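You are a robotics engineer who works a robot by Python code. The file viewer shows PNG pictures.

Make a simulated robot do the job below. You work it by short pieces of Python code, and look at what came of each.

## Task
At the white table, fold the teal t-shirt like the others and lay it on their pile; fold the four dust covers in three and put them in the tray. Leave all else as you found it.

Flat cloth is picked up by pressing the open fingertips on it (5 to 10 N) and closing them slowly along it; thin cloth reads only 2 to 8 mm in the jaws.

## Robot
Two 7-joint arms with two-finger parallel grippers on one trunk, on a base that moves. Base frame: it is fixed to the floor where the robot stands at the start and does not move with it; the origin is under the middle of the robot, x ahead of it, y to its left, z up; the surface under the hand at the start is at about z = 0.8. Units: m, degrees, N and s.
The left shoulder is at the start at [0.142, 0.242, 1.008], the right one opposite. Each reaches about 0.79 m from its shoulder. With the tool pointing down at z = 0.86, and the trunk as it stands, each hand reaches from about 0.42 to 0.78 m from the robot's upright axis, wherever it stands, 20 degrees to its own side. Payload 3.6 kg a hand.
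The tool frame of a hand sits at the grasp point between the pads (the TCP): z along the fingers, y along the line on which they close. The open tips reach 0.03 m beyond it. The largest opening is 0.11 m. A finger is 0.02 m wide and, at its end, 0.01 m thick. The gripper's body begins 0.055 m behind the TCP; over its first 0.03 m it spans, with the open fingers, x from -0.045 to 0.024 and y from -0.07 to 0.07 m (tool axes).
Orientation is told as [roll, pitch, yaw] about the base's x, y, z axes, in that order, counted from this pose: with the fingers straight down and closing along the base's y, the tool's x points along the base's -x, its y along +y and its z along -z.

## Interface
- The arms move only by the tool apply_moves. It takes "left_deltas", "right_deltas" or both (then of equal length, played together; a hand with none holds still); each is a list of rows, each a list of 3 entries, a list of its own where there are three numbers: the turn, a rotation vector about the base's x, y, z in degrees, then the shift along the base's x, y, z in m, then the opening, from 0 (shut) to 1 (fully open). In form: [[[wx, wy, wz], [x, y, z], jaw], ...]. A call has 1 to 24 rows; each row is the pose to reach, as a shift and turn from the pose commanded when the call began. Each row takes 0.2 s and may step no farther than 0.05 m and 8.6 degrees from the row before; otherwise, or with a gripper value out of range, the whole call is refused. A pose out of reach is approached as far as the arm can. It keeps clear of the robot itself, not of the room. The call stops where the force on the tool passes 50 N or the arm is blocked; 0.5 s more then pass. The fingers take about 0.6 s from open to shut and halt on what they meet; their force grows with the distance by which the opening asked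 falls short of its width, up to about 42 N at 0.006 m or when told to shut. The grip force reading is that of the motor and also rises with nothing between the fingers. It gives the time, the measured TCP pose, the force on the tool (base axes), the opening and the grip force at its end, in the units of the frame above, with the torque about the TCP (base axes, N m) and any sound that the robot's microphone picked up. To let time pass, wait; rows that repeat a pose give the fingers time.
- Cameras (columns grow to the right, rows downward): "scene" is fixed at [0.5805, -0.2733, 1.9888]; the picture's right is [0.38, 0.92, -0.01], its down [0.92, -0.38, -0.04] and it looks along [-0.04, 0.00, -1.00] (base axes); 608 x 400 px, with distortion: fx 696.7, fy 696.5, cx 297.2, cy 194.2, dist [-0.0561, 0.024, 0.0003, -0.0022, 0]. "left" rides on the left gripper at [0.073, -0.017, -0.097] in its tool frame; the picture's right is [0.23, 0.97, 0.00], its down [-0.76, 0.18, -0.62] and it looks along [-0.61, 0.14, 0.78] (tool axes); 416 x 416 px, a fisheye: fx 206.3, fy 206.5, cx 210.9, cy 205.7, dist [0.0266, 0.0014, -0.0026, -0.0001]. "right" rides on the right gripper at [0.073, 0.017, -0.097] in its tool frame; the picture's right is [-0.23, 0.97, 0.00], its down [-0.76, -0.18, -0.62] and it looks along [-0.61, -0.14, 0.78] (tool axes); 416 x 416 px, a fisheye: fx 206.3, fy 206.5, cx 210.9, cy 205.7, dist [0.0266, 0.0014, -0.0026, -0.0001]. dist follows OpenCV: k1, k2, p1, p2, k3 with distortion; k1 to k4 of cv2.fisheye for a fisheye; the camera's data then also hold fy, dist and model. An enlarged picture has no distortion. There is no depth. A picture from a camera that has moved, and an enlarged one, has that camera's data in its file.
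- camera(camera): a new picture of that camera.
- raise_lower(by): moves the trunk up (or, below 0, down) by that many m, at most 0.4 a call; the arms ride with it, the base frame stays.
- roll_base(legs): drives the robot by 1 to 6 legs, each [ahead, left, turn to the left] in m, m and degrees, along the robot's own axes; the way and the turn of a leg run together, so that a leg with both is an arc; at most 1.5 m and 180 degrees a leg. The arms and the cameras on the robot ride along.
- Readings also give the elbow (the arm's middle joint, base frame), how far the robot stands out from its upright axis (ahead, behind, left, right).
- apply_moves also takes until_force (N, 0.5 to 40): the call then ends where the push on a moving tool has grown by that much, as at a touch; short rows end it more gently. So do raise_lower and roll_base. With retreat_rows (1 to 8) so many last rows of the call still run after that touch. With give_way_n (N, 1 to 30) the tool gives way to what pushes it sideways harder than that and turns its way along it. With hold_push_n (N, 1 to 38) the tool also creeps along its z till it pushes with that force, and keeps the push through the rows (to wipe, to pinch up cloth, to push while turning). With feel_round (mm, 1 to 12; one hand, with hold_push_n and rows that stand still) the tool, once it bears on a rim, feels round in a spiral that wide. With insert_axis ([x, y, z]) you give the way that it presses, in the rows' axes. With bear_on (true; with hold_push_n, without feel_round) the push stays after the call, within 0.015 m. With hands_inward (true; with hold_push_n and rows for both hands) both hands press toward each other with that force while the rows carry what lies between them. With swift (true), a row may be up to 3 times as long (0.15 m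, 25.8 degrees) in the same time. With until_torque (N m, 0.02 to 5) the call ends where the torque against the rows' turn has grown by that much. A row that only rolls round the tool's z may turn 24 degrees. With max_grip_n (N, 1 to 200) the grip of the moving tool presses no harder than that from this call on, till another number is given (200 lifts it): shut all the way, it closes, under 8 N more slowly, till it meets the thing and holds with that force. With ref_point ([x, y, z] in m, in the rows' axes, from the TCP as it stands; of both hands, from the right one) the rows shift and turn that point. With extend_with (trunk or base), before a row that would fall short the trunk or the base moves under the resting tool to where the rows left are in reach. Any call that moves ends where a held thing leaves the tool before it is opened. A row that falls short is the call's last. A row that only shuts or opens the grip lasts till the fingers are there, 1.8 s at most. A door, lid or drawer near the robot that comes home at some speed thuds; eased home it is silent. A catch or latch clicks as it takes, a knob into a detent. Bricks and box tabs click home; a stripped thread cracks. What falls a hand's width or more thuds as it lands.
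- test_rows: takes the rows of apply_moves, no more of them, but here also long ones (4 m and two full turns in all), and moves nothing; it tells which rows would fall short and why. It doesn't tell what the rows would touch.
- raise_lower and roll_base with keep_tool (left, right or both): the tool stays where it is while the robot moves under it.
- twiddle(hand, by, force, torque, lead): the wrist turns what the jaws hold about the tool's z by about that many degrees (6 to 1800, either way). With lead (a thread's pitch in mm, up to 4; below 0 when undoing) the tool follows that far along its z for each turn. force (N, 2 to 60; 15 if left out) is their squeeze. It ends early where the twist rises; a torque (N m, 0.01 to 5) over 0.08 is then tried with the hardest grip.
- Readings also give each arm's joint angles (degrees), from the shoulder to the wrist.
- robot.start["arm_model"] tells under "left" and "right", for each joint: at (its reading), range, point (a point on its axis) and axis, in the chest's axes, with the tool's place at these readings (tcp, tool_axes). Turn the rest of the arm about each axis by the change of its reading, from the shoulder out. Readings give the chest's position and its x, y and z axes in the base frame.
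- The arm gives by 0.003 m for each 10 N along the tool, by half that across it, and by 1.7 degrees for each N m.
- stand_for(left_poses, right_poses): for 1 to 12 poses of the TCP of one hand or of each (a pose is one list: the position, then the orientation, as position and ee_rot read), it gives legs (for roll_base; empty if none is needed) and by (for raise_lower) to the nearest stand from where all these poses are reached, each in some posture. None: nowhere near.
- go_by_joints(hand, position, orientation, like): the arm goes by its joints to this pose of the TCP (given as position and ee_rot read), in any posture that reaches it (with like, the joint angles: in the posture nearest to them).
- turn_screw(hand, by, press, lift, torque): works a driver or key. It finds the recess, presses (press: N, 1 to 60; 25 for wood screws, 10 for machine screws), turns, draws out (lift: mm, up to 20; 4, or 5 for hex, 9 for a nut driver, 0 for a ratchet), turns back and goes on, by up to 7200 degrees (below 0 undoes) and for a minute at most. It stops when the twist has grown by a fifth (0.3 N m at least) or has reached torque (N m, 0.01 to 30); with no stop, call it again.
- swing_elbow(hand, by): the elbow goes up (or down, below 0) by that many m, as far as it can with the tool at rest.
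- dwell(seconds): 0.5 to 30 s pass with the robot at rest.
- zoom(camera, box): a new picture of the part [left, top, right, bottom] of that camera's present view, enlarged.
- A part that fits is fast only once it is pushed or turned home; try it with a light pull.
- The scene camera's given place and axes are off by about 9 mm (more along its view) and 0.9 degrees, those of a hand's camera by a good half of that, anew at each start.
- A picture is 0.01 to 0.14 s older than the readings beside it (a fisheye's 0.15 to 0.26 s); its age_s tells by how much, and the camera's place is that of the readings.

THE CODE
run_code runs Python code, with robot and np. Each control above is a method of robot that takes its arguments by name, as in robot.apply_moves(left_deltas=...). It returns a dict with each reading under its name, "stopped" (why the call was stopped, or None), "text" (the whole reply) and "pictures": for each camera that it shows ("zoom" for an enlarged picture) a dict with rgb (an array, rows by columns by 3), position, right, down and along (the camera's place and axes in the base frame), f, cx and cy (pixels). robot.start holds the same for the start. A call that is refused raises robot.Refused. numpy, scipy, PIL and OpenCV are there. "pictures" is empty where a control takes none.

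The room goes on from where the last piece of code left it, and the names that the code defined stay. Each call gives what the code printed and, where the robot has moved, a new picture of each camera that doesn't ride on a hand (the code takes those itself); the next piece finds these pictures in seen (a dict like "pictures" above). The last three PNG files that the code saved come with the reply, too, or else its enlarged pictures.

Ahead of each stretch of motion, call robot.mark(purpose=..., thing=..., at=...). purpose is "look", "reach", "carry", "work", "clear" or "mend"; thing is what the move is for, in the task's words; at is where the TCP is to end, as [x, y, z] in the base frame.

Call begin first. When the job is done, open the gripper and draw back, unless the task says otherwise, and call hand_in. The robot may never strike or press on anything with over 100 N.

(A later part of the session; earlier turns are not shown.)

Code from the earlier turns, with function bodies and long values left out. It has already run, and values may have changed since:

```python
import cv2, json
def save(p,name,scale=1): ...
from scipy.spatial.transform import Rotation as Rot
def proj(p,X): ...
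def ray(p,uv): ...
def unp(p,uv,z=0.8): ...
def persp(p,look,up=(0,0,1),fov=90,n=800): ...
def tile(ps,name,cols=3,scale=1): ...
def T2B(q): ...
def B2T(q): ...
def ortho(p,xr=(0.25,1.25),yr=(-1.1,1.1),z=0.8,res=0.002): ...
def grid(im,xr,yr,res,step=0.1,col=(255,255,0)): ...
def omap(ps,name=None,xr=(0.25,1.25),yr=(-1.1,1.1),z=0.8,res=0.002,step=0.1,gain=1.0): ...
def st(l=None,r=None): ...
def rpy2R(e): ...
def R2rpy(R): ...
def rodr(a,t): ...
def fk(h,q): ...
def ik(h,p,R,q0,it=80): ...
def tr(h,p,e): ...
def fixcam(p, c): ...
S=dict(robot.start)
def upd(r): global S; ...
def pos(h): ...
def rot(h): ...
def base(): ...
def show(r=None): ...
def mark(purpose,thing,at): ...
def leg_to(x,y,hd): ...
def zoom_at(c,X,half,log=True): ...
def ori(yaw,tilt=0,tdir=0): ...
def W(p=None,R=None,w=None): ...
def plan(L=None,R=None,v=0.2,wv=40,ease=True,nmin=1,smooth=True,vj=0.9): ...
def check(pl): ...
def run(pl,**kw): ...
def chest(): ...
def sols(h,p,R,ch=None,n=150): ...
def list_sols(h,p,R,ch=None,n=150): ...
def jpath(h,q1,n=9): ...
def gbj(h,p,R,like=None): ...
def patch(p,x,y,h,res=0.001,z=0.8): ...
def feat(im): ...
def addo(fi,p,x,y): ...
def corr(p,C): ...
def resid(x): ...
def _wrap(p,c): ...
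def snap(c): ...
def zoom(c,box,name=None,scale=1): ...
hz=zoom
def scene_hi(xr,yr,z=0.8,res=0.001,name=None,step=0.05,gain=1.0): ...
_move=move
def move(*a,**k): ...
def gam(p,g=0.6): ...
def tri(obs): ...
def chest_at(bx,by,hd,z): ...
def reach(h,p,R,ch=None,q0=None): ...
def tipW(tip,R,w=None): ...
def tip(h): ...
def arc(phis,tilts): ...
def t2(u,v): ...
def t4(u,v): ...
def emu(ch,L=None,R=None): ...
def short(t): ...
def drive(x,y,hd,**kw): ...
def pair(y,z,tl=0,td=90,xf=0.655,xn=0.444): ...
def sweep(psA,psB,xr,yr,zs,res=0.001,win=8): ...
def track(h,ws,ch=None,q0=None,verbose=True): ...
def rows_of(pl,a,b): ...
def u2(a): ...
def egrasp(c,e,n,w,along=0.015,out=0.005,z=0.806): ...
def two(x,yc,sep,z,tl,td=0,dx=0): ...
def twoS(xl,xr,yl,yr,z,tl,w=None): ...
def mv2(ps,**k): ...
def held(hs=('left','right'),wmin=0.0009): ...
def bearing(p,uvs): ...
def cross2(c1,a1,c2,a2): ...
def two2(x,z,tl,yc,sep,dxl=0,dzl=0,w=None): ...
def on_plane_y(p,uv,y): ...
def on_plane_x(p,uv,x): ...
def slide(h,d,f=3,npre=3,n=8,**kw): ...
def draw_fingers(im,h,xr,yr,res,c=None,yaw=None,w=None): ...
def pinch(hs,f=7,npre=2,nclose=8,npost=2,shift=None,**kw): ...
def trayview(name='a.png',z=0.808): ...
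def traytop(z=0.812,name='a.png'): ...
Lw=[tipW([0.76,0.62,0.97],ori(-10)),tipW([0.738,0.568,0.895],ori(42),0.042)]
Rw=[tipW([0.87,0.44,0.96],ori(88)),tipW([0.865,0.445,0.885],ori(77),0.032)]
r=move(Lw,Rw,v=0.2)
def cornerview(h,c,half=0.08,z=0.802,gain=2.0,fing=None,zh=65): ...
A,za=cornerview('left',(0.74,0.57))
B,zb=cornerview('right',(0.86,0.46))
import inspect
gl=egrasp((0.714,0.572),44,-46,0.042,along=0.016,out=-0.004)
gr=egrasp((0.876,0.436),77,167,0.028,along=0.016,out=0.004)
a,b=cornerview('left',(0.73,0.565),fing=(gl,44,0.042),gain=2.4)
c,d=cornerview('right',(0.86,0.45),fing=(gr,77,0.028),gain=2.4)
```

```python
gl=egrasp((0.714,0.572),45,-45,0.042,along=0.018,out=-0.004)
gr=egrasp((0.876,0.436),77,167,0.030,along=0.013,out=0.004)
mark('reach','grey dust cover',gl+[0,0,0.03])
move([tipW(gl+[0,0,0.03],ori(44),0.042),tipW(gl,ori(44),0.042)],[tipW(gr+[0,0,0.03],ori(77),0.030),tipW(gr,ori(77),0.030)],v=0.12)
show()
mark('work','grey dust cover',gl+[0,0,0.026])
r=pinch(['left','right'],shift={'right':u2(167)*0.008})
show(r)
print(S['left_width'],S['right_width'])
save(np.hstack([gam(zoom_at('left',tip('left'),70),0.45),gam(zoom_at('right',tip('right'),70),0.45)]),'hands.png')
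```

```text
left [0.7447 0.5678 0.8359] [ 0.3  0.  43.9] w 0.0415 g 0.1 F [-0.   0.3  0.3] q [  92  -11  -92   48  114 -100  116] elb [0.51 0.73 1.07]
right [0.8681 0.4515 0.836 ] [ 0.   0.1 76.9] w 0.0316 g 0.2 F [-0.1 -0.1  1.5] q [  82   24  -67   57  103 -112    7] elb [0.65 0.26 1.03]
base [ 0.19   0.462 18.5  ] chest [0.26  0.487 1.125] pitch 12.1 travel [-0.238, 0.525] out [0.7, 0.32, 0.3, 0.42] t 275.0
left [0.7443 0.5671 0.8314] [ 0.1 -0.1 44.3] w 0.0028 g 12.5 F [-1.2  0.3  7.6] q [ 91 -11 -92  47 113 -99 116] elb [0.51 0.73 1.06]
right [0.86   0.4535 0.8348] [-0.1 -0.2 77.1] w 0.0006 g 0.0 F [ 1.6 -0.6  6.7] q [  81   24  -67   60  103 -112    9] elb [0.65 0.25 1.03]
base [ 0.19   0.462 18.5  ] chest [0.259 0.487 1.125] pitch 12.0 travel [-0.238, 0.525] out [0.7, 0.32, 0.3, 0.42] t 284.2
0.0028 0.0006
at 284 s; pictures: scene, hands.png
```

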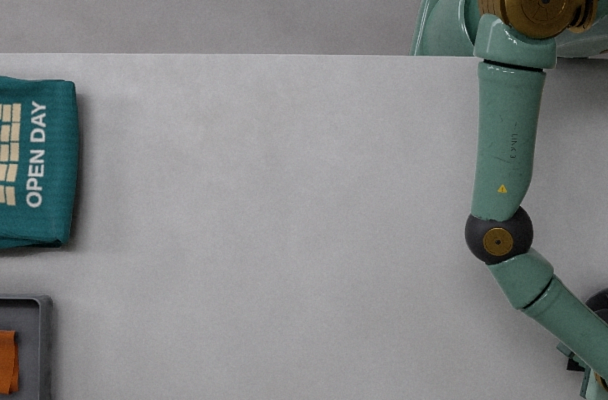

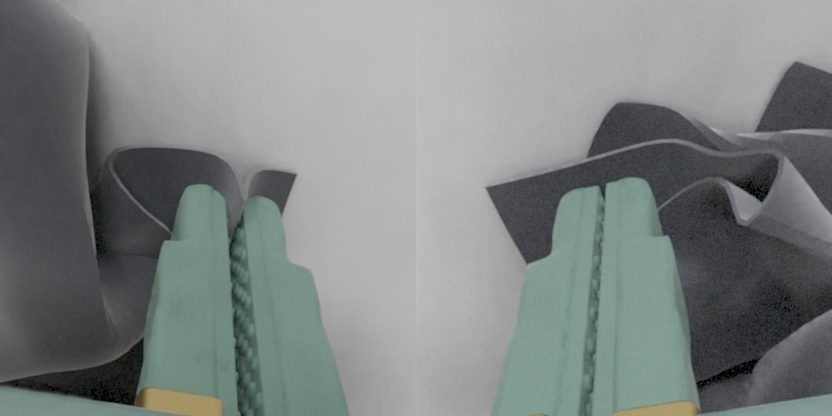

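```python
import io,contextlib
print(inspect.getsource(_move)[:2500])
for tgt in ([0.892,0.425,0.803],[0.90,0.42,0.803]):
    try:
        move(None,[tipW(tgt,ori(77),0)],dry=True); print('ok',tgt)
    except Exception as e: print(tgt,e)
a,b=cornerview('right',(0.86,0.45),gain=2.4)
tile([a,b],'cv.png',2,1.0)
```

```text
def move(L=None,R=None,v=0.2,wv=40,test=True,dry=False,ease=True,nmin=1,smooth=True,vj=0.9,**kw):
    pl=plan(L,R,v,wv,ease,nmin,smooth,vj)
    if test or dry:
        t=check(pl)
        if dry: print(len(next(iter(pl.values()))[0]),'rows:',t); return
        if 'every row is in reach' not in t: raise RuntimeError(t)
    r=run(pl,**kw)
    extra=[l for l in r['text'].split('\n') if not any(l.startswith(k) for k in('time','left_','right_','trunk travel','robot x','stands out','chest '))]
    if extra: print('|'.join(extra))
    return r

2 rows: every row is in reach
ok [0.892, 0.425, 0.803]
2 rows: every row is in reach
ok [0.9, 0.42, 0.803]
at 284 s; pictures: scene, cv.png
```

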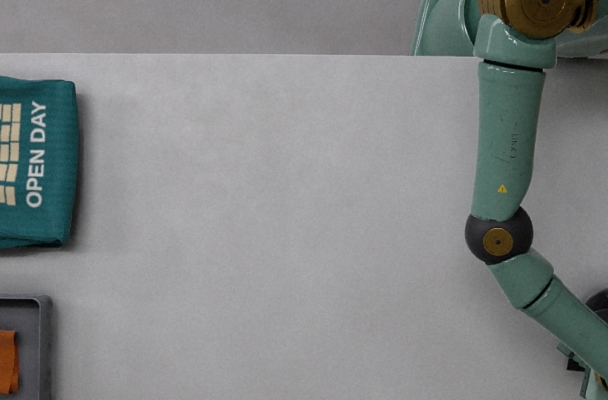

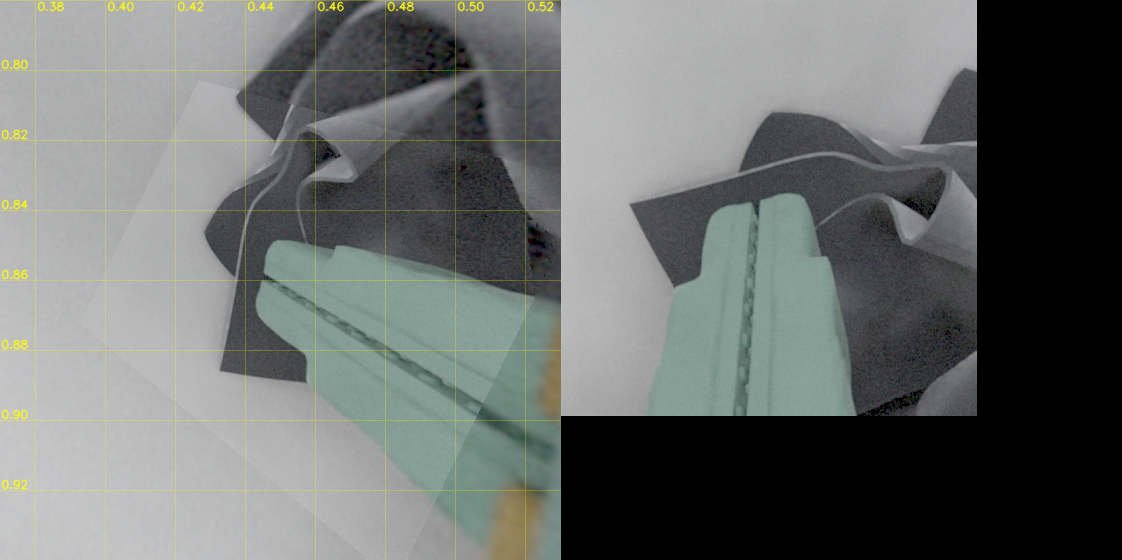

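```python
mark('mend','grey dust cover',[0.897,0.417,0.833])
move(None,[tipW([0.866,0.453,0.816],ori(77),0),tipW([0.877,0.451,0.812],ori(77),0),tipW([0.877,0.451,0.805],ori(77),0)],v=0.08)
r=slide('right',[0.020,-0.036,0],f=4,npre=2,n=7)
show(r)
move(None,[tipW([0.893,0.416,0.825],ori(77),0.01),tipW([0.880,0.420,0.865],ori(77),0.042)],v=0.12)
a,b=cornerview('right',(0.87,0.43),gain=2.4,fing=(tip('right'),77,0.042))
tile([a,b],'cv.png',2,1.0)
print(S['left_width'])
```

```text
left [0.7443 0.5671 0.8314] [ 0.1 -0.1 44.3] w 0.0028 g 12.0 F [-0.7  0.4  7.4] q [ 91 -11 -92  47 113 -99 116] elb [0.51 0.73 1.06]
right [0.8965 0.4156 0.8339] [ 0.2 -0.1 77.1] w 0.0009 g 0.5 F [-0.3  1.4  4. ] q [  83   23  -64   47  101 -110   -3] elb [0.65 0.26 1.03]
base [ 0.19   0.462 18.5  ] chest [0.259 0.487 1.125] pitch 12.0 travel [-0.238, 0.525] out [0.72, 0.32, 0.3, 0.41] t 287.3
0.0028
at 289 s; pictures: scene, cv.png
```

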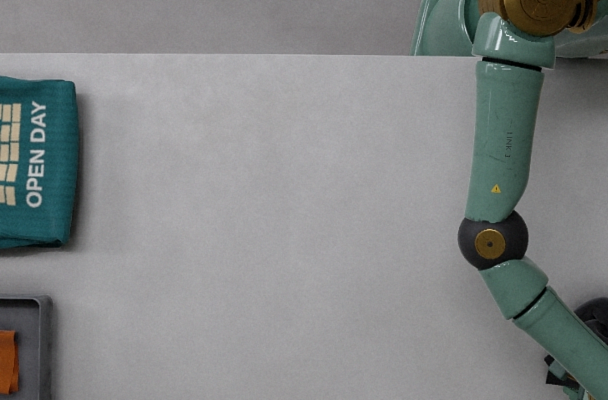

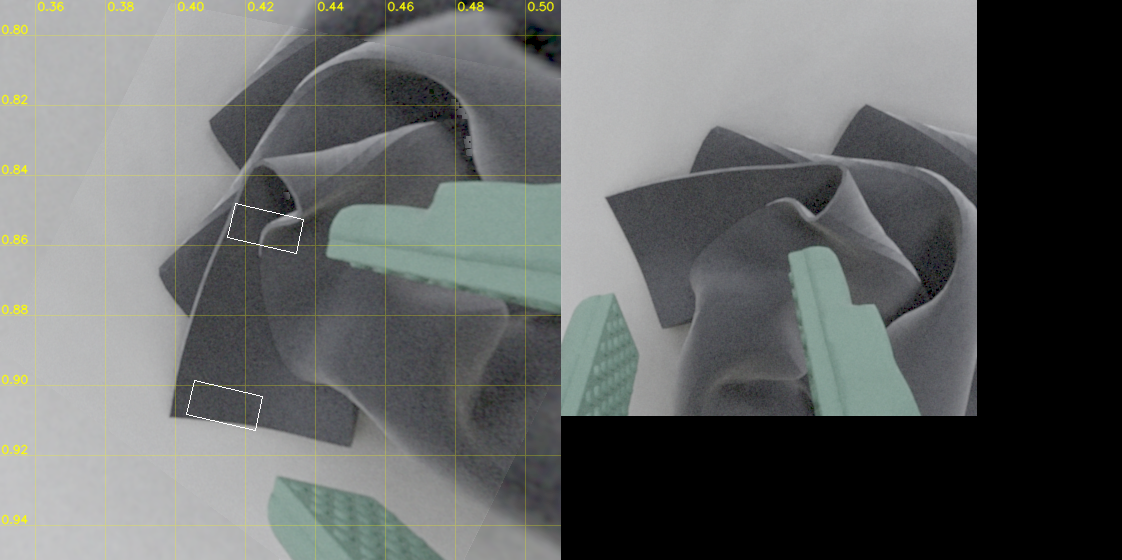

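```python
def rel(a,l,z):
    b=base(); c,s=np.cos(np.radians(b[2])),np.sin(np.radians(b[2])); return np.array([b[0]+a*c-l*s,b[1]+a*s+l*c,z])
hd=base()[2]
Lw=[tipW([0.744,0.567,0.90],ori(30)),tipW([0.735,0.57,1.08],ori(-25)),tipW(rel(0.53,-0.03,1.29),ori(-90+hd,15,hd))]
Rw=[tipW([0.85,0.36,0.93],ori(85),0.05),tipW(rel(0.62,-0.31,0.98),ori(90+hd,25,90+hd),0.07),tipW(rel(0.54,-0.29,0.99),ori(90+hd,62,90+hd),0.08)]
print(rel(0.53,-0.03,1.29),rel(0.54,-0.29,0.99))
move(Lw,Rw,dry=True)
track('left',Lw); track('right',Rw)
```

```text
[0.70202022 0.60165999 1.29      ] [0.79400267 0.35826889 0.99      ]
17 rows: every row is in reach
([100, -9, -87, 52, 123, -112, 110], 0.0)
([117, -14, -73, 40, 144, -141, 68], 0.0)
([144, -22, -64, 11, 153, -162, 20], 0.001)
([90, 41, -64, 76, 126, -133, 14], 0.0)
([90, 39, -48, 56, 137, -134, -23], 0.0)
([63, 53, -30, 75, 161, -116, -33], 0.0)
at 289 s; pictures: scene
```

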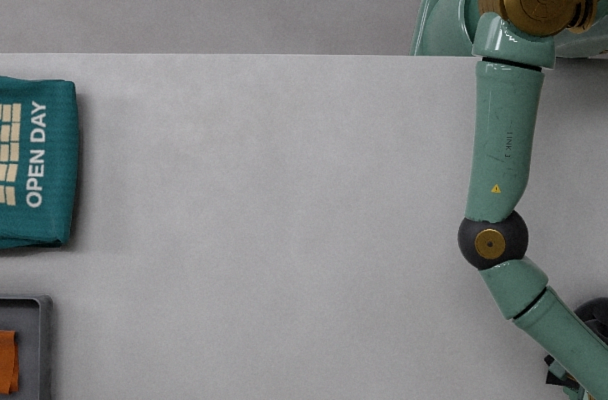

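```python
Lw=[tipW([0.744,0.567,0.90],ori(30)),tipW([0.735,0.57,1.08],ori(-25,8,hd)),tipW(rel(0.54,-0.04,1.29),ori(-90+hd,22,hd))]
Rw=[tipW([0.85,0.36,0.93],ori(85),0.05),tipW(rel(0.62,-0.31,0.98),ori(90+hd,25,90+hd),0.07),tipW(rel(0.55,-0.30,0.99),ori(90+hd,60,90+hd),0.08)]
mark('carry','grey dust cover',rel(0.54,-0.04,1.32))
r=move(Lw,Rw,v=0.22)
show(r); held(['left'])
pl=snap('left'); pr=snap('right')
save(np.hstack([gam(pl,0.6),gam(pr,0.6)]),'hands.png')
```

```text
left [0.704  0.5922 1.3144] [ 22.3   0.3 -71.7] w 0.0028 g 11.7 F [-0.6 -0.1 -0.5] q [ 141  -13  -69   35  146 -149   21] elb [0.45 0.7  1.32]
right [0.8154 0.3269 1.0051] [ -0.2 -59.9 108.7] w 0.0797 g 0.0 F [ 0.6  0.5 -0.4] q [  67   53  -33   71  161 -119  -33] elb [0.6  0.09 1.03]
base [ 0.19   0.462 18.5  ] chest [0.26  0.487 1.125] pitch 12.1 travel [-0.238, 0.525] out [0.61, 0.32, 0.3, 0.56] t 293.0
at 294 s; pictures: scene, hands.png
```

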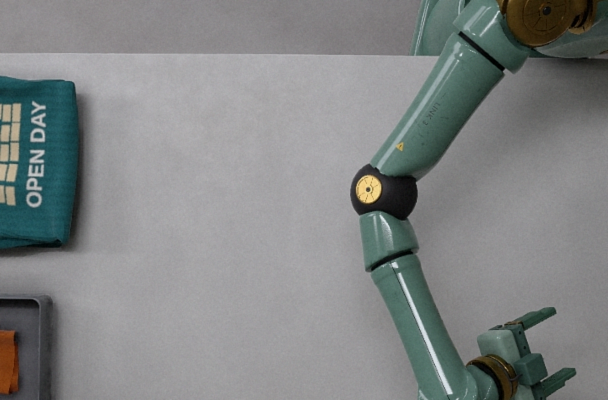

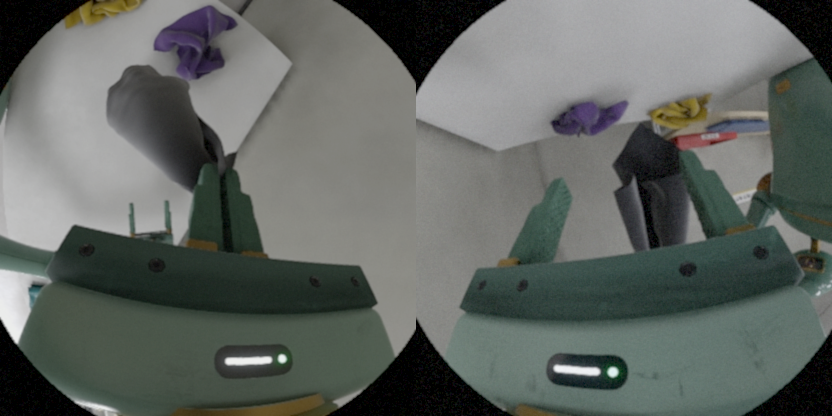

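```python
z0=zoom_at('right',[0.72,0.59,1.0],75)
mark('carry','grey dust cover',[0.70,0.06,1.314])
r=drive(0.16,0.10,0)
show(r); held(['left'])
pl=snap('left'); pr=snap('right')
tl_=tip('left')
zr=zoom_at('right',[tl_[0],tl_[1],1.0],75)
zs=zoom_at('scene',[tl_[0],tl_[1],1.0],70)
zl=zoom_at('left',[tl_[0],tl_[1],1.0],75)
tile([gam(z0,0.5)[::-1,::-1],gam(zr,0.5)[::-1,::-1],gam(zl,0.5),gam(zs,0.5)],'hang.png',2,1.3)
print(tl_)
```

```text
left [0.6938 0.0669 1.3137] [ 22.3   0.3 -89. ] w 0.0028 g 12.4 F [-0.2 -0.1 -0.3] q [ 141  -13  -69   35  146 -149   21] elb [0.48 0.25 1.32]
right [ 0.7205 -0.2191  1.0051] [ -0.1 -59.9  91.2] w 0.0797 g 0.0 F [0.2 0.7 0.4] q [  67   53  -33   71  161 -119  -33] elb [ 0.44 -0.38  1.03]
base [0.166 0.098 0.8  ] chest [0.238 0.099 1.125] pitch 12.1 travel [-0.238, 0.525] out [0.62, 0.32, 0.3, 0.56] t 300.1
[0.70517425 0.06720637 1.28594409]
at 302 s; pictures: scene, hang.png
```

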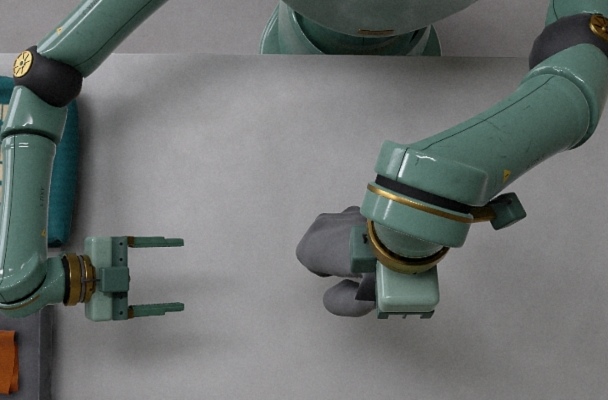

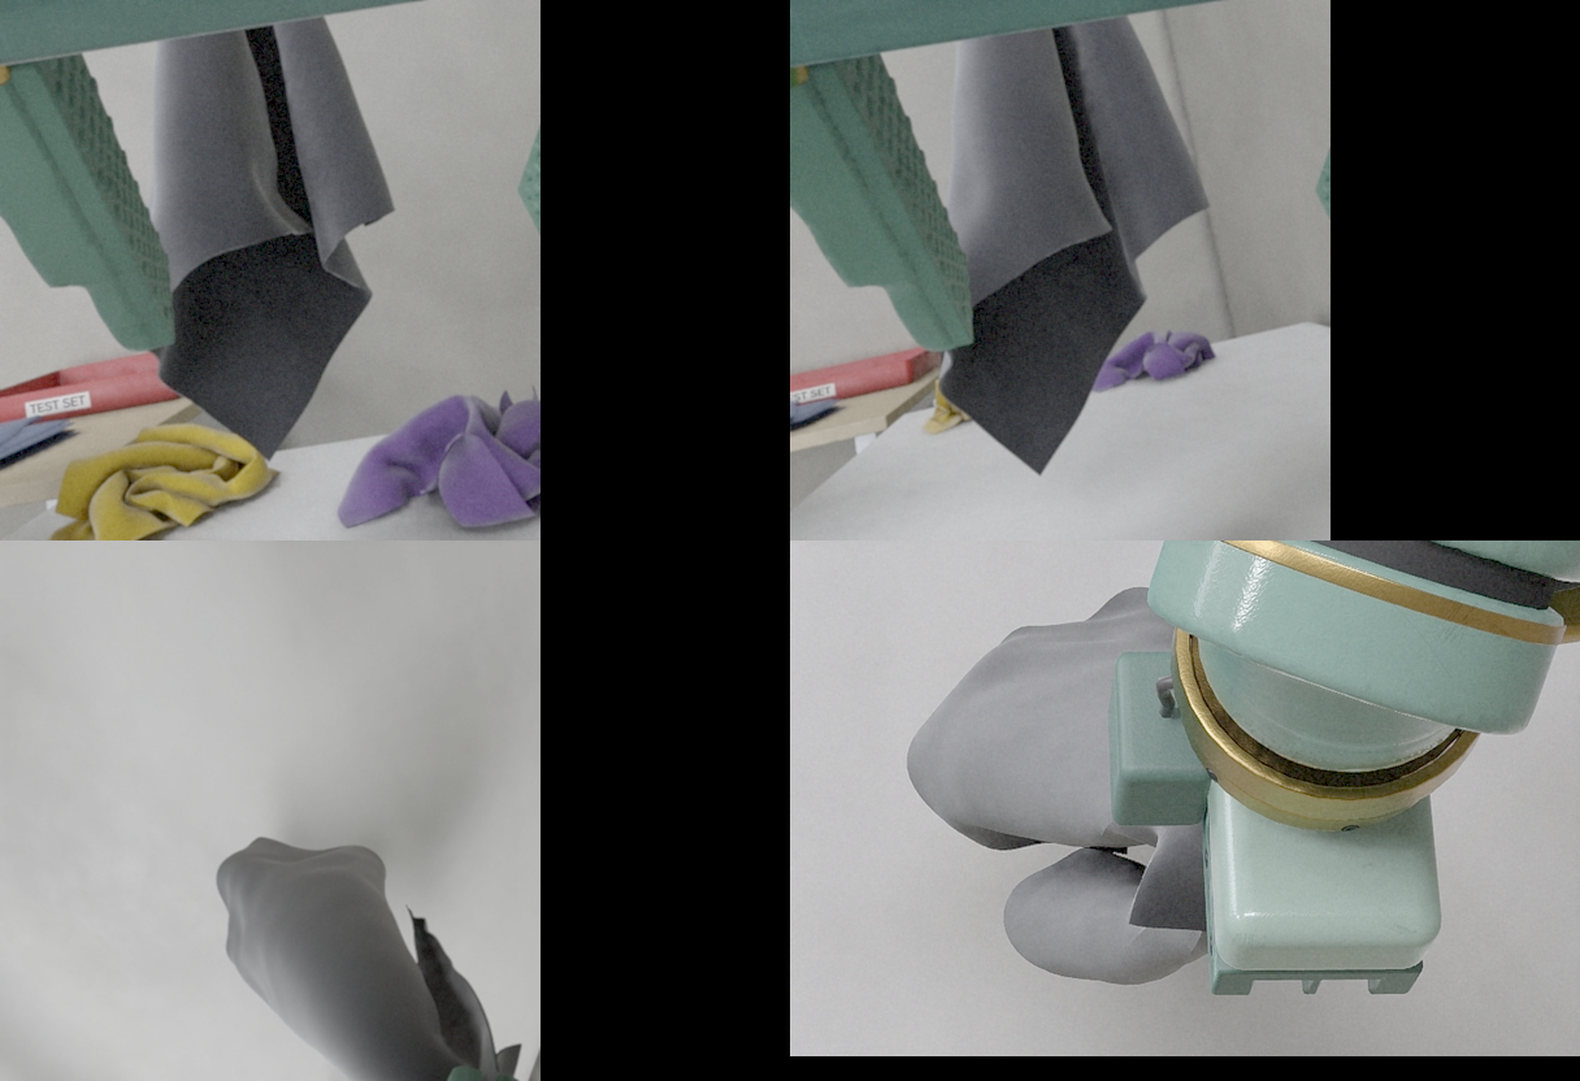

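```python
zr=zoom_at('right',[0.715,0.02,0.975],40)
zs=zoom_at('scene',[0.73,0.04,0.97],42)
zl=zoom_at('left',[0.73,0.07,0.98],40)
save(cv2.resize(gam(zr,0.45)[::-1,::-1],None,fx=2,fy=2,interpolation=cv2.INTER_CUBIC),'zr.png')
save(cv2.resize(gam(zl,0.45),None,fx=2,fy=2,interpolation=cv2.INTER_CUBIC),'zl.png')
save(cv2.resize(gam(zs,0.6),None,fx=2,fy=2,interpolation=cv2.INTER_CUBIC),'zs.png')
print(zr['rgb'].shape,zl['rgb'].shape,zs['rgb'].shape)
```

```text
(416, 416, 3) (416, 416, 3) (397, 608, 3)
at 304 s; pictures: zr.png, zl.png, zs.png
```

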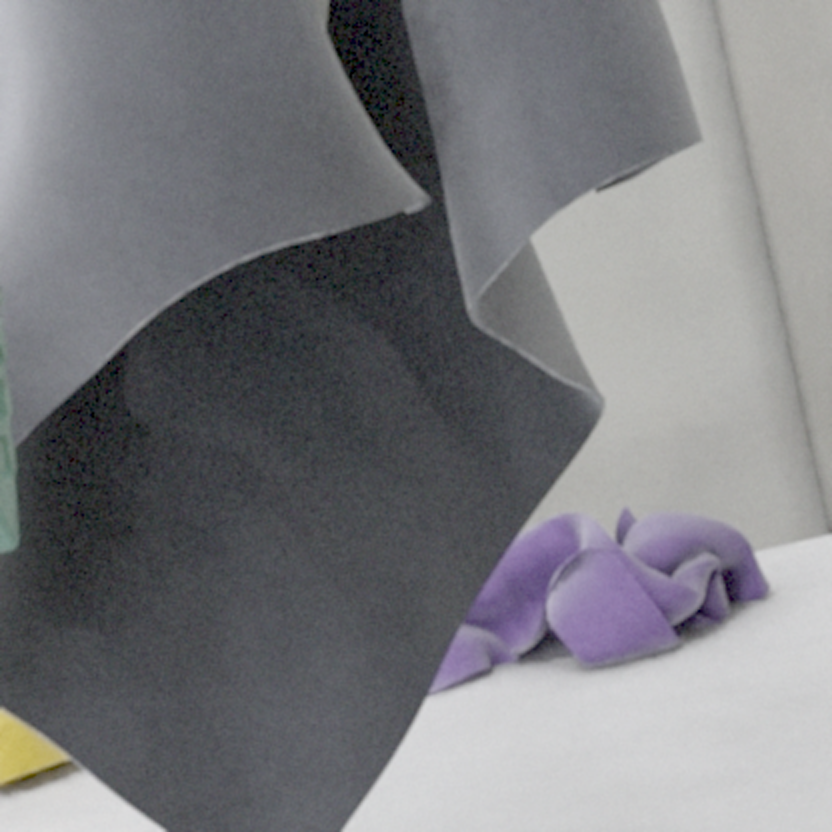

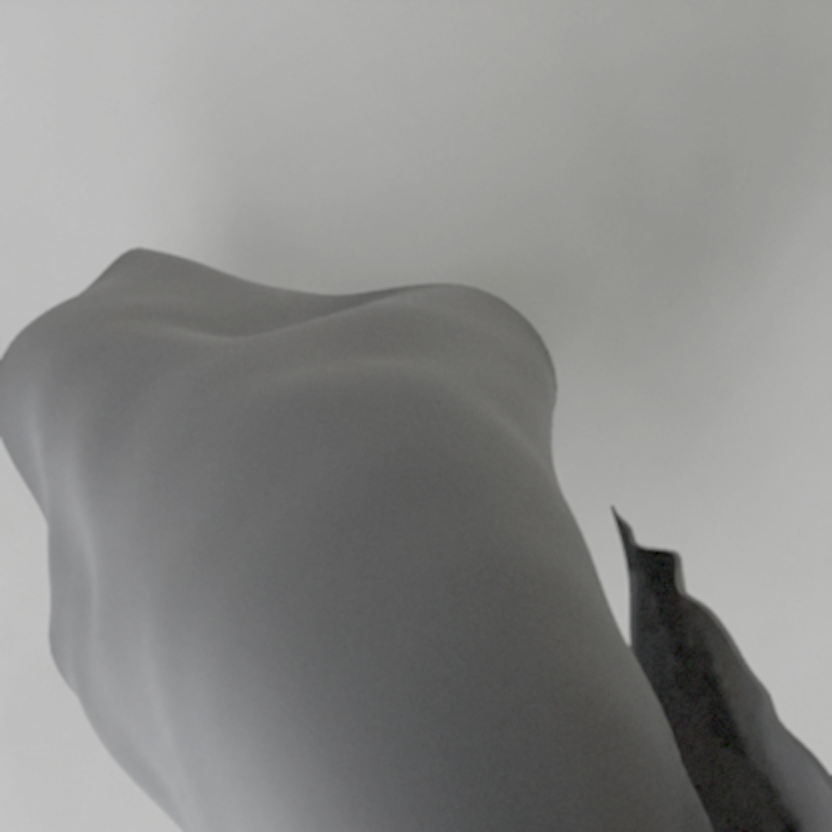

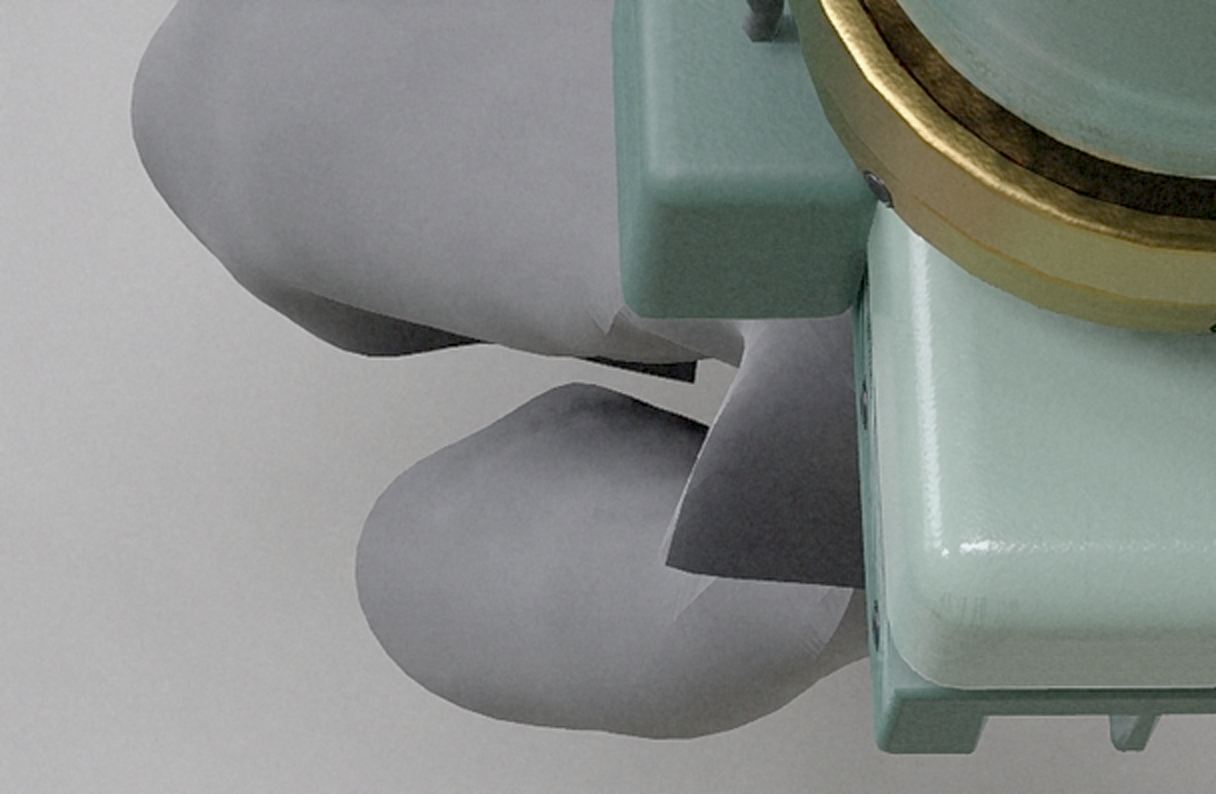

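```python
z1=hz('left',[150,110,270,230])
save(cv2.resize(gam(z1,0.45),None,fx=2,fy=2,interpolation=cv2.INTER_CUBIC),'z1.png')
def unflip(u,v,s=2,n=416): return (n-1-(u/s-0.25),n-1-(v/s-0.25))
print('C2',tri([(zl,(612/2,507/2)),(zr,unflip(600,190))]))
print('C2b',tri([(zl,(678/2,552/2)),(zr,unflip(660,165))]))
print('C1',tri([(zs,(695/2,380/2)),(zr,unflip(430,203))]))
for uv in [(612,507),(635,548),(678,552),(685,595)]:
    print(uv,[np.round(B2T(zl['position']+ray(zl,(uv[0]/2,uv[1]/2))[0]*(z-zl['position'][2])/ray(zl,(uv[0]/2,uv[1]/2))[0][2]),3) for z in (0.98,1.05)])
print(B2T(zl['position']),B2T(zr['position']))
```

```text
C2 (array([0.7555, 0.0764, 1.0042]), [0.0023, 0.0023])
C2b (array([0.7704, 0.0705, 1.0075]), [0.0004, 0.0004])
C1 (array([0.7208, 0.0618, 1.0082]), [0.0015, 0.0015])
(612, 507) [array([0.76 , 0.073, 0.98 ]), array([0.739, 0.084, 1.05 ])]
(635, 548) [array([0.768, 0.064, 0.98 ]), array([0.746, 0.077, 1.05 ])]
(678, 552) [array([0.78 , 0.066, 0.98 ]), array([0.756, 0.078, 1.05 ])]
(685, 595) [array([0.784, 0.055, 0.98 ]), array([0.759, 0.069, 1.05 ])]
[0.63603311 0.13798685 1.39416441] [ 0.70363252 -0.33415937  0.99173749]
at 304 s; pictures: z1.png
```

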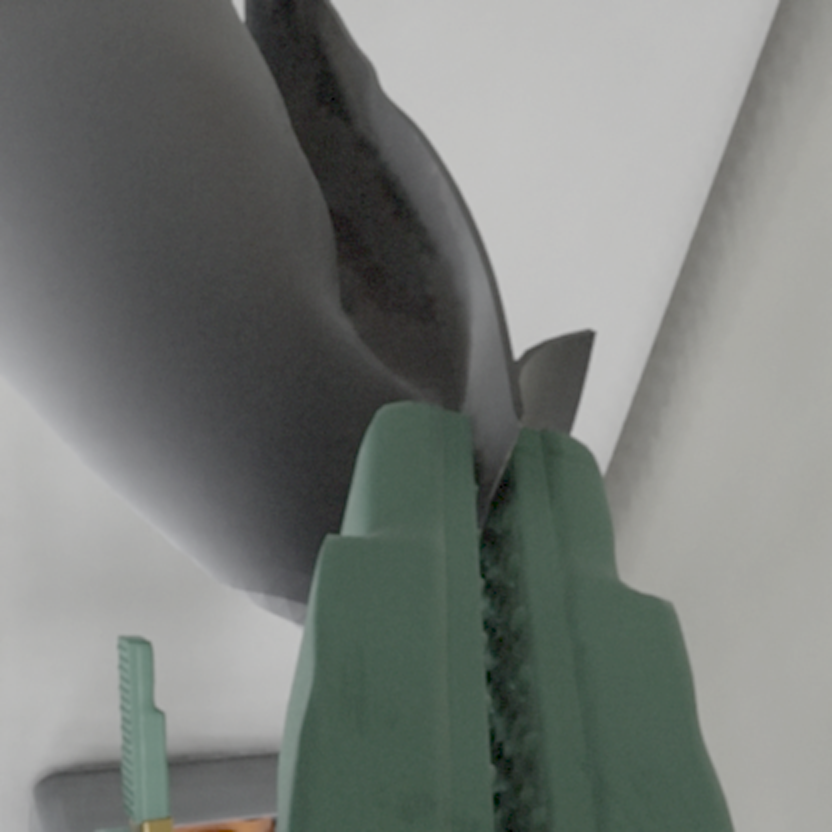

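```python
t0=tip('left'); C2=np.array([0.7555,0.0764,1.004])
def rz(v,a): return Rot.from_euler('z',a,degrees=True).apply(v)
for th,tl,td,tp in [(135,0,0,[0.68,0.08,1.27]),(135,15,135,[0.64,0.10,1.27]),(135,22,135,[0.60,0.12,1.27]),(150,0,0,[0.66,0.08,1.27]),(120,20,120,[0.66,0.10,1.27]),(135,10,90,[0.68,0.08,1.27])]:
    tp=np.array(tp); c=tp+rz(C2-t0,th); ad=-90+th
    Lw=[tipW(tp,ori(-89+th,tl,td))]
    Rw=[tipW(c-u2(ad)*0.12+[0,0,0.02],ori(ad,75,ad),0.05),tipW(c+u2(ad)*0.025,ori(ad,75,ad),0.05)]
    print(th,tl,np.round(c,3))
    move(Lw,Rw,dry=True); track('left',Lw); track('right',Rw)
```

```text
135 0 [0.638 0.109 0.988]
22 rows: left hand would fall short: row 7, 8, 9, 10, 11, 12, 13, 14, 15, 16, 17, 18, 19, 20, 21, 22 (row 7: joint 2, 5, 6 at its end (1 is at the shoulder); short by 0.001 m and 8.0 degrees; the last pose is in reach with the trunk moved by 0.1 m; with extend_with the robot looks for a place from which the rows are in reach)
right hand would fall short: row 12, 13, 14, 15, 16, 17, 18, 19, 20, 21, 22 (row 12: joint 4 at its end (1 is at the shoulder); short by 0.016 m and 3.0 degrees; another posture of the arm reaches the last pose; with extend_with the robot looks for a place from which the rows are in reach)
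([141, -23, -68, 6, 164, -164, 155], 0.045)
([30, 52, -32, 144, 50, -45, 34], 0.081)
([41, 23, -45, 135, 37, -73, 45], 0.0)
135 15 [0.598 0.129 0.988]
22 rows: left hand would fall short: row 5, 6, 7, 8, 9, 10, 11, 12, 13, 14, 15, 16, 17, 18, 19, 20, 21, 22 (row 5: joint 5, 6 at its end (1 is at the shoulder); short by 0.005 m and 7.0 degrees; the last pose is in reach with the trunk moved by 0.1 m; with extend_with the robot looks for a place from which the rows are in reach)
right hand would fall short: row 10, 11, 12, 13, 14, 15, 16, 17, 18, 19, 20, 21, 22 (row 10: joint 4 at its end (1 is at the shoulder); short by 0.011 m and 2.0 degrees; another posture of the arm reaches the last pose; with extend_with the robot looks for a place from which the rows are in reach)
([138, -23, -72, 10, 164, -164, 156], 0.125)
([26, 47, -40, 144, 35, -41, 35], 0.113)
([37, 18, -49, 141, 32, -81, 49], 0.0)
135 22 [0.558 0.149 0.988]
22 rows: left hand would fall short: row 4, 5, 6, 7, 8, 9, 10, 11, 12, 13, 14, 15, 16, 17, 18, 19, 20, 21, 22 (row 4: joint 5 at its end (1 is at the shoulder); short by 0.005 m and 4.0 degrees; the last pose is in reach with the trunk moved by 0.2 m; with extend_with the robot looks for a place from which the rows are in reach)
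right hand would fall short: row 9, 10, 11, 12, 13, 14, 15, 16, 17, 18, 19, 20, 21, 22 (row 9: joint 4 at its end (1 is at the shoulder); short by 0.018 m and 2.0 degrees; the last pose is in reach with the trunk moved by 0.05 m; with extend_with the robot looks for a place from which the rows are in reach)
([137, -23, -74, 12, 164, -164, 156], 0.175)
([5, 30, -49, 144, -2, -39, 35], 0.135)
([27, 7, -50, 144, 26, -88, 42], 0.001)
150 0 [0.612 0.097 0.988]
24 rows: left hand would fall short: row 7, 8, 9, 10, 11, 12, 13, 14, 15, 16, 17, 18, 19, 20, 21, 22, 23, 24 (row 7: joint 5, 6 at its end (1 is at the shoulder); short by 0.005 m and 8.0 degrees; the last pose is in reach with the trunk moved by 0.05 m; with extend_with the robot looks for a place from which the rows are in reach)
right hand would fall short: row 16, 17, 18, 19, 20, 21, 22, 23 (row 16: joint 4 at its end (1 is at the shoulder); short by 0.005 m and 1.0 degrees; another posture of the arm reaches the last pose; with extend_with the robot looks for a place from which the rows are in reach)
([141, -23, -67, 7, 164, -164, 172], 0.054)
([22, 72, -21, 144, 91, -27, -5], 0.036)
([42, 32, -41, 136, 57, -60, 28], 0.0)
120 20 [0.627 0.139 0.988]
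20 rows: left hand would fall short: row 5, 6, 7, 8, 9, 10, 11, 12, 13, 14, 15, 16, 17, 18, 19, 20 (row 5: joint 5, 6 at its end (1 is at the shoulder); short by 0.004 m and 5.0 degrees; the last pose is in reach with the trunk moved by 0.25 m; with extend_with the robot looks for a place from which the rows are in reach)
right hand would fall short: row 7, 8, 9, 10, 11, 12, 13, 14, 15, 16, 17, 18, 19, 20 (row 7: joint 4 at its end (1 is at the shoulder); short by 0.003 m and 1.0 degrees; another posture of the arm reaches the last pose; with extend_with the robot looks for a place from which the rows are in reach)
([137, -23, -80, 12, 164, -164, 138], 0.128)
([26, 6, -69, 144, -6, -102, 65], 0.088)
([37, 8, -53, 134, 16, -92, 59], 0.0)
135 10 [0.638 0.109 0.988]
22 rows: left hand would fall short: row 8, 9, 10, 11, 12, 13, 14, 15, 16, 17, 18, 19, 20, 21, 22 (row 8: joint 2, 5, 6 at its end (1 is at the shoulder); short by 0.002 m and 8.0 degrees; the last pose is in reach with the trunk moved by 0.15 m; with extend_with the robot looks for a place from which the rows are in reach)
right hand would fall short: row 12, 13, 14, 15, 16, 17, 18, 19, 20, 21, 22 (row 12: joint 4 at its end (1 is at the shoulder); short by 0.016 m and 3.0 degrees; another posture of the arm reaches the last pose; with extend_with the robot looks for a place from which the rows are in reach)
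([140, -23, -76, 12, 164, -164, 156], 0.068)
([30, 52, -32, 144, 50, -45, 34], 0.081)
([41, 23, -45, 135, 37, -73, 45], 0.0)
at 304 s; pictures: scene
```

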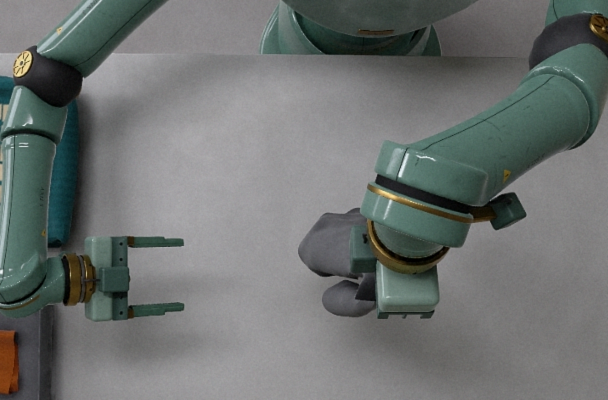

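```python
b=base()
for zt in (1.22,1.28):
  ch=chest_at(b[0],b[1],b[2],zt)
  for th,tl,td,tp in [(135,0,0,[0.72,0.05,1.25]),(150,0,0,[0.70,0.05,1.25]),(160,0,0,[0.68,0.05,1.25]),(150,10,150,[0.66,0.08,1.25]),(150,10,90,[0.70,0.08,1.25]),(150,10,0,[0.72,0.05,1.25])]:
    tp=np.array(tp); c=tp+rz(C2-t0,th); ad=-90+th
    Lw=[tipW(tp,ori(-89+th/2,tl,td)),tipW(tp,ori(-89+th,tl,td))]
    Rw=[tipW(c-u2(ad)*0.10+[0,0,0.02],ori(ad,72,ad),0.05),tipW(c+u2(ad)*0.025,ori(ad,72,ad),0.05)]
    print(zt,th,tl,td,np.round(c,3),track('left',Lw,ch,verbose=False)[-1],track('right',Rw,ch,verbose=False))
print([ (j['range']) for j in robot.start['arm_model']['left']['joints']] if 'joints' in robot.start['arm_model']['left'] else robot.start['arm_model']['left'].keys())
```

```text
1.22 135 0 0 [0.678 0.079 0.968] ([126, -23, -90, 12, 164, -144, 141], 0.016) [([5, 37, -21, 138, 48, -49, 13], 0.0), ([23, 19, -33, 116, 43, -51, 11], 0.0)]
1.22 150 0 0 [0.652 0.067 0.968] ([126, -23, -85, 14, 164, -149, 161], 0.002) [([10, 53, -21, 130, 89, -37, -20], 0.0), ([27, 30, -36, 115, 70, -46, -8], 0.0)]
1.22 160 0 0 [0.63  0.059 0.968] ([128, -12, -92, 39, 164, -134, 172], 0.015) [([11, 54, -18, 123, 115, -49, -40], 0.0), ([29, 35, -37, 114, 90, -48, -23], 0.0)]
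1.22 150 10 150 [0.612 0.097 0.968] ([123, -23, -73, 12, 164, -164, 172], 0.047) [([5, 50, -23, 138, 73, -38, -9], 0.0), ([21, 25, -36, 122, 59, -51, -1], 0.0)]
code7:26: RuntimeWarning: divide by zero encountered in scalar divide
  dq=np.degrees(dq); dq*=min(1,15/np.abs(dq).max()); q=np.clip(q+dq,lim[:,0],lim[:,1])
1.22 150 10 90 [0.652 0.097 0.968] ([125, -23, -81, 15, 164, -164, 172], 0.009) [([13, 48, -26, 131, 79, -40, -11], 0.0), ([28, 25, -37, 114, 65, -49, -5], 0.0)]
1.22 150 10 0 [0.672 0.067 0.968] ([133, -14, -106, 35, 163, -121, 149], 0.0) [([14, 51, -23, 126, 91, -39, -22], 0.0), ([30, 29, -37, 111, 73, -46, -11], 0.0)]
1.28 135 0 0 [0.678 0.079 0.968] ([117, -23, -94, 13, 157, -134, 132], 0.008) [([-1, 32, -22, 126, 52, -39, -5], 0.0), ([17, 15, -30, 104, 46, -41, -6], 0.0)]
1.28 150 0 0 [0.652 0.067 0.968] ([121, -17, -102, 29, 164, -128, 152], 0.0) [([5, 45, -22, 119, 96, -39, -37], 0.0), ([21, 26, -35, 104, 77, -41, -27], 0.0)]
1.28 160 0 0 [0.63  0.059 0.968] ([124, -11, -104, 43, 164, -121, 165], 0.0) [([8, 46, -20, 112, 117, -53, -50], 0.0), ([22, 30, -35, 103, 96, -48, -40], 0.0)]
1.28 150 10 150 [0.612 0.097 0.968] ([116, -8, -87, 45, 164, -143, 172], 0.017) [([0, 44, -25, 126, 81, -35, -28], 0.0), ([15, 22, -35, 110, 65, -43, -19], 0.0)]
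1.28 150 10 90 [0.652 0.097 0.968] ([119, -19, -101, 24, 164, -142, 158], 0.0) [([8, 41, -26, 119, 86, -39, -30], 0.0), ([22, 21, -36, 102, 71, -42, -23], 0.0)]
1.28 150 10 0 [0.672 0.067 0.968] ([124, -11, -107, 43, 153, -110, 147], 0.0) [([9, 43, -23, 115, 98, -41, -38], 0.0), ([24, 25, -36, 99, 80, -41, -29], 0.0)]
dict_keys(['at', 'range', 'point', 'axis', 'slides', 'tcp', 'tool_axes'])
at 304 s; pictures: none, as the robot has not moved
```

```python
zd=zoom_at('right',[0.69,0.11,0.88],30)
save(gam(zd,0.5),'zd.png')
Lw=[tipW([0.66,-0.10,1.265],ori(-89,22,-30)),tipW([0.645,-0.075,1.20],ori(-89,20,-45)),tipW([0.635,0.07,1.06],ori(-95,20,-70)),tipW([0.625,0.22,0.925],ori(-115,25,-90)),tipW([0.62,0.35,0.83],ori(-135,30,-90))]
Rw=[tipW([0.74,-0.37,0.99],ori(90,25,90),0.05),tipW([0.74,-0.38,0.98],ori(90,10,90),0.045)]
move(Lw,Rw,dry=True); track('left',Lw); track('right',Rw)
```

```text
24 rows: left hand would fall short: row 2, 3, 4, 5, 6 (row 2: joint 2 at its end (1 is at the shoulder); short by 0.035 m and 1.0 degrees; another posture of the arm reaches the last pose; with extend_with the robot looks for a place from which the rows are in reach)
([149, -23, -90, 34, 155, -112, 10], 0.032)
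([143, -17, -91, 47, 154, -106, 13], 0.0)
([128, 19, -94, 99, 136, -84, 9], 0.0)
([105, 49, -93, 115, 125, -78, -30], 0.0)
([86, 68, -89, 109, 125, -72, -84], 0.0)
([93, 50, -45, 42, 146, -152, -32], 0.0)
([90, 52, -47, 55, 135, -149, -29], 0.0)
at 304 s; pictures: scene, zd.png
```

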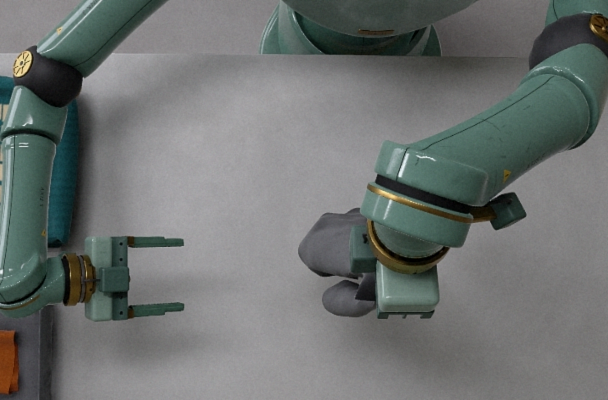

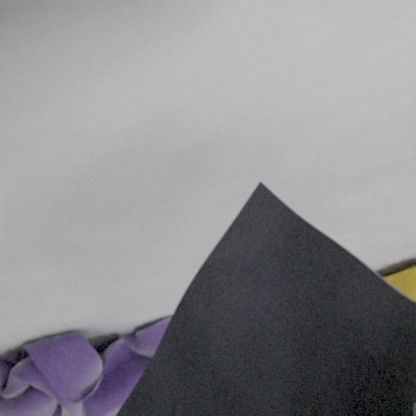

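```python
Lw=[tipW([0.66,-0.065,1.245],ori(-89,24,-35)),tipW([0.645,-0.04,1.19],ori(-89,22,-50)),tipW([0.635,0.09,1.06],ori(-95,20,-70)),tipW([0.625,0.235,0.925],ori(-115,25,-90)),tipW([0.62,0.375,0.83],ori(-135,30,-90))]
Rw=[tipW([0.74,-0.35,0.99],ori(90,25,90),0.05),tipW([0.74,-0.36,0.98],ori(90,10,90),0.045)]
mark('work','grey dust cover',[0.62,0.39,0.856])
r=move(Lw,Rw,v=0.2)
show(r); held(['left'])
im=scene_hi((0.38,0.92),(-0.2,0.48),res=0.0007,name='s.png',gain=1.6)
```

```text
Traceback (most recent call last):
  File "code104", line 5, in <module>
    r=move(Lw,Rw,v=0.2)
  File "code18", line 6, in move
    with contextlib.redirect_stdout(f): r=_move(*a,**k)
                                          ~~~~~^^^^^^^^
  File "code12", line 60, in move
    if 'every row is in reach' not in t: raise RuntimeError(t)
                                         ^^^^^^^^^^^^^^^^^^^^^
RuntimeError: left hand would fall short: row 2, 3, 4 (row 2: joint 2 at its end (1 is at the shoulder); short by 0.007 m and 0.0 degrees; another posture of the arm reaches the last pose; with extend_with the robot looks for a place from which the rows are in reach)
at 304 s; pictures: scene
```

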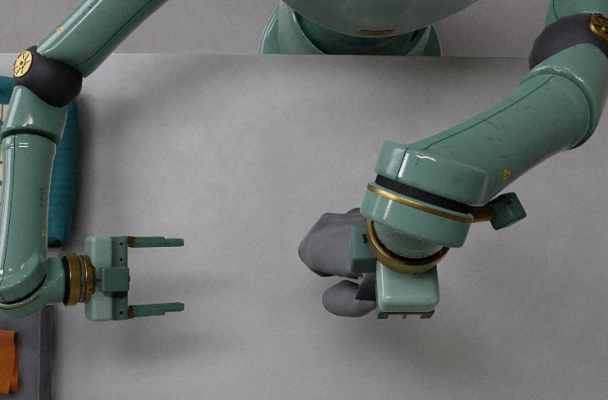

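```python
Lw=[tipW([0.655,-0.055,1.24],ori(-89,27,-45)),tipW([0.642,-0.03,1.185],ori(-89,25,-55)),tipW([0.633,0.095,1.06],ori(-95,22,-70)),tipW([0.625,0.24,0.925],ori(-115,25,-90)),tipW([0.62,0.38,0.83],ori(-135,30,-90))]
r=move(Lw,Rw,v=0.2)
show(r); held(['left'])
im=scene_hi((0.38,0.92),(-0.2,0.48),res=0.0007,name='s.png',gain=1.6)
```

```text
left [0.6192 0.3948 0.8562] [  22.2  -20.6 -139. ] w 0.0028 g 12.1 F [ 0.2  0.3 -0.1] q [  41   59  -29  107  123 -103  -73] elb [0.35 0.6  0.98]
right [ 0.7393 -0.3654  1.0103] [ 0.  -9.9 89.9] w 0.045 g 0.0 F [ 0.2 -0.2  0. ] q [  92   54  -52   60  137 -144  -28] elb [ 0.47 -0.38  1.1 ]
base [0.166 0.099 0.9  ] chest [0.238 0.1   1.125] pitch 12.1 travel [-0.238, 0.525] out [0.63, 0.32, 0.58, 0.59] t 309.8
at 310 s; pictures: scene, s.png
```

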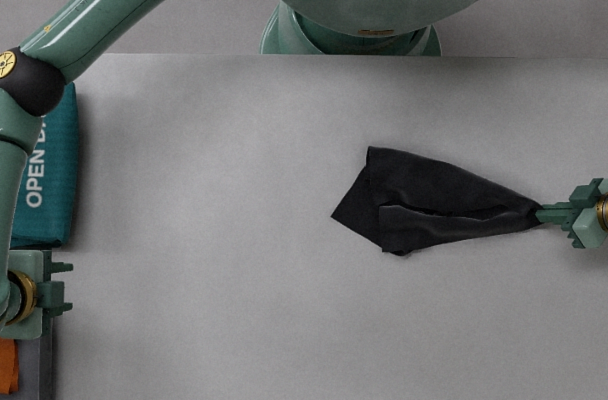

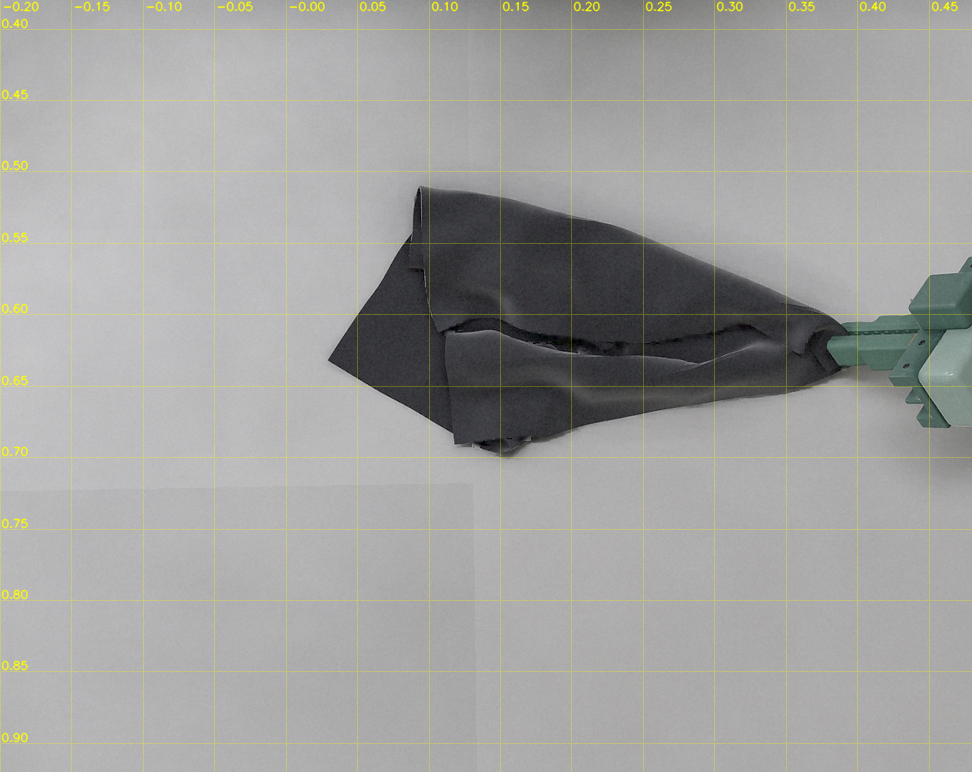

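```python
print(on_plane_y(zd,(261,182),0.08),on_plane_y(zd,(261,182),0.12))
zs=zoom_at('scene',[0.62,0.12,0.81],45)
save(cv2.resize(gam(zs,0.45),None,fx=2,fy=2,interpolation=cv2.INTER_CUBIC),'zs.png')
zr=zoom_at('right',[0.63,0.12,0.81],35); zl=zoom_at('left',[0.63,0.15,0.81],50)
save(np.hstack([cv2.resize(gam(z_,0.45),None,fx=1.6,fy=1.6,interpolation=cv2.INTER_CUBIC) for z_ in (zl,zr)]),'h.png')
```

```text
[0.668 0.08  0.879] [0.665 0.12  0.868]
at 310 s; pictures: zs.png, h.png
```

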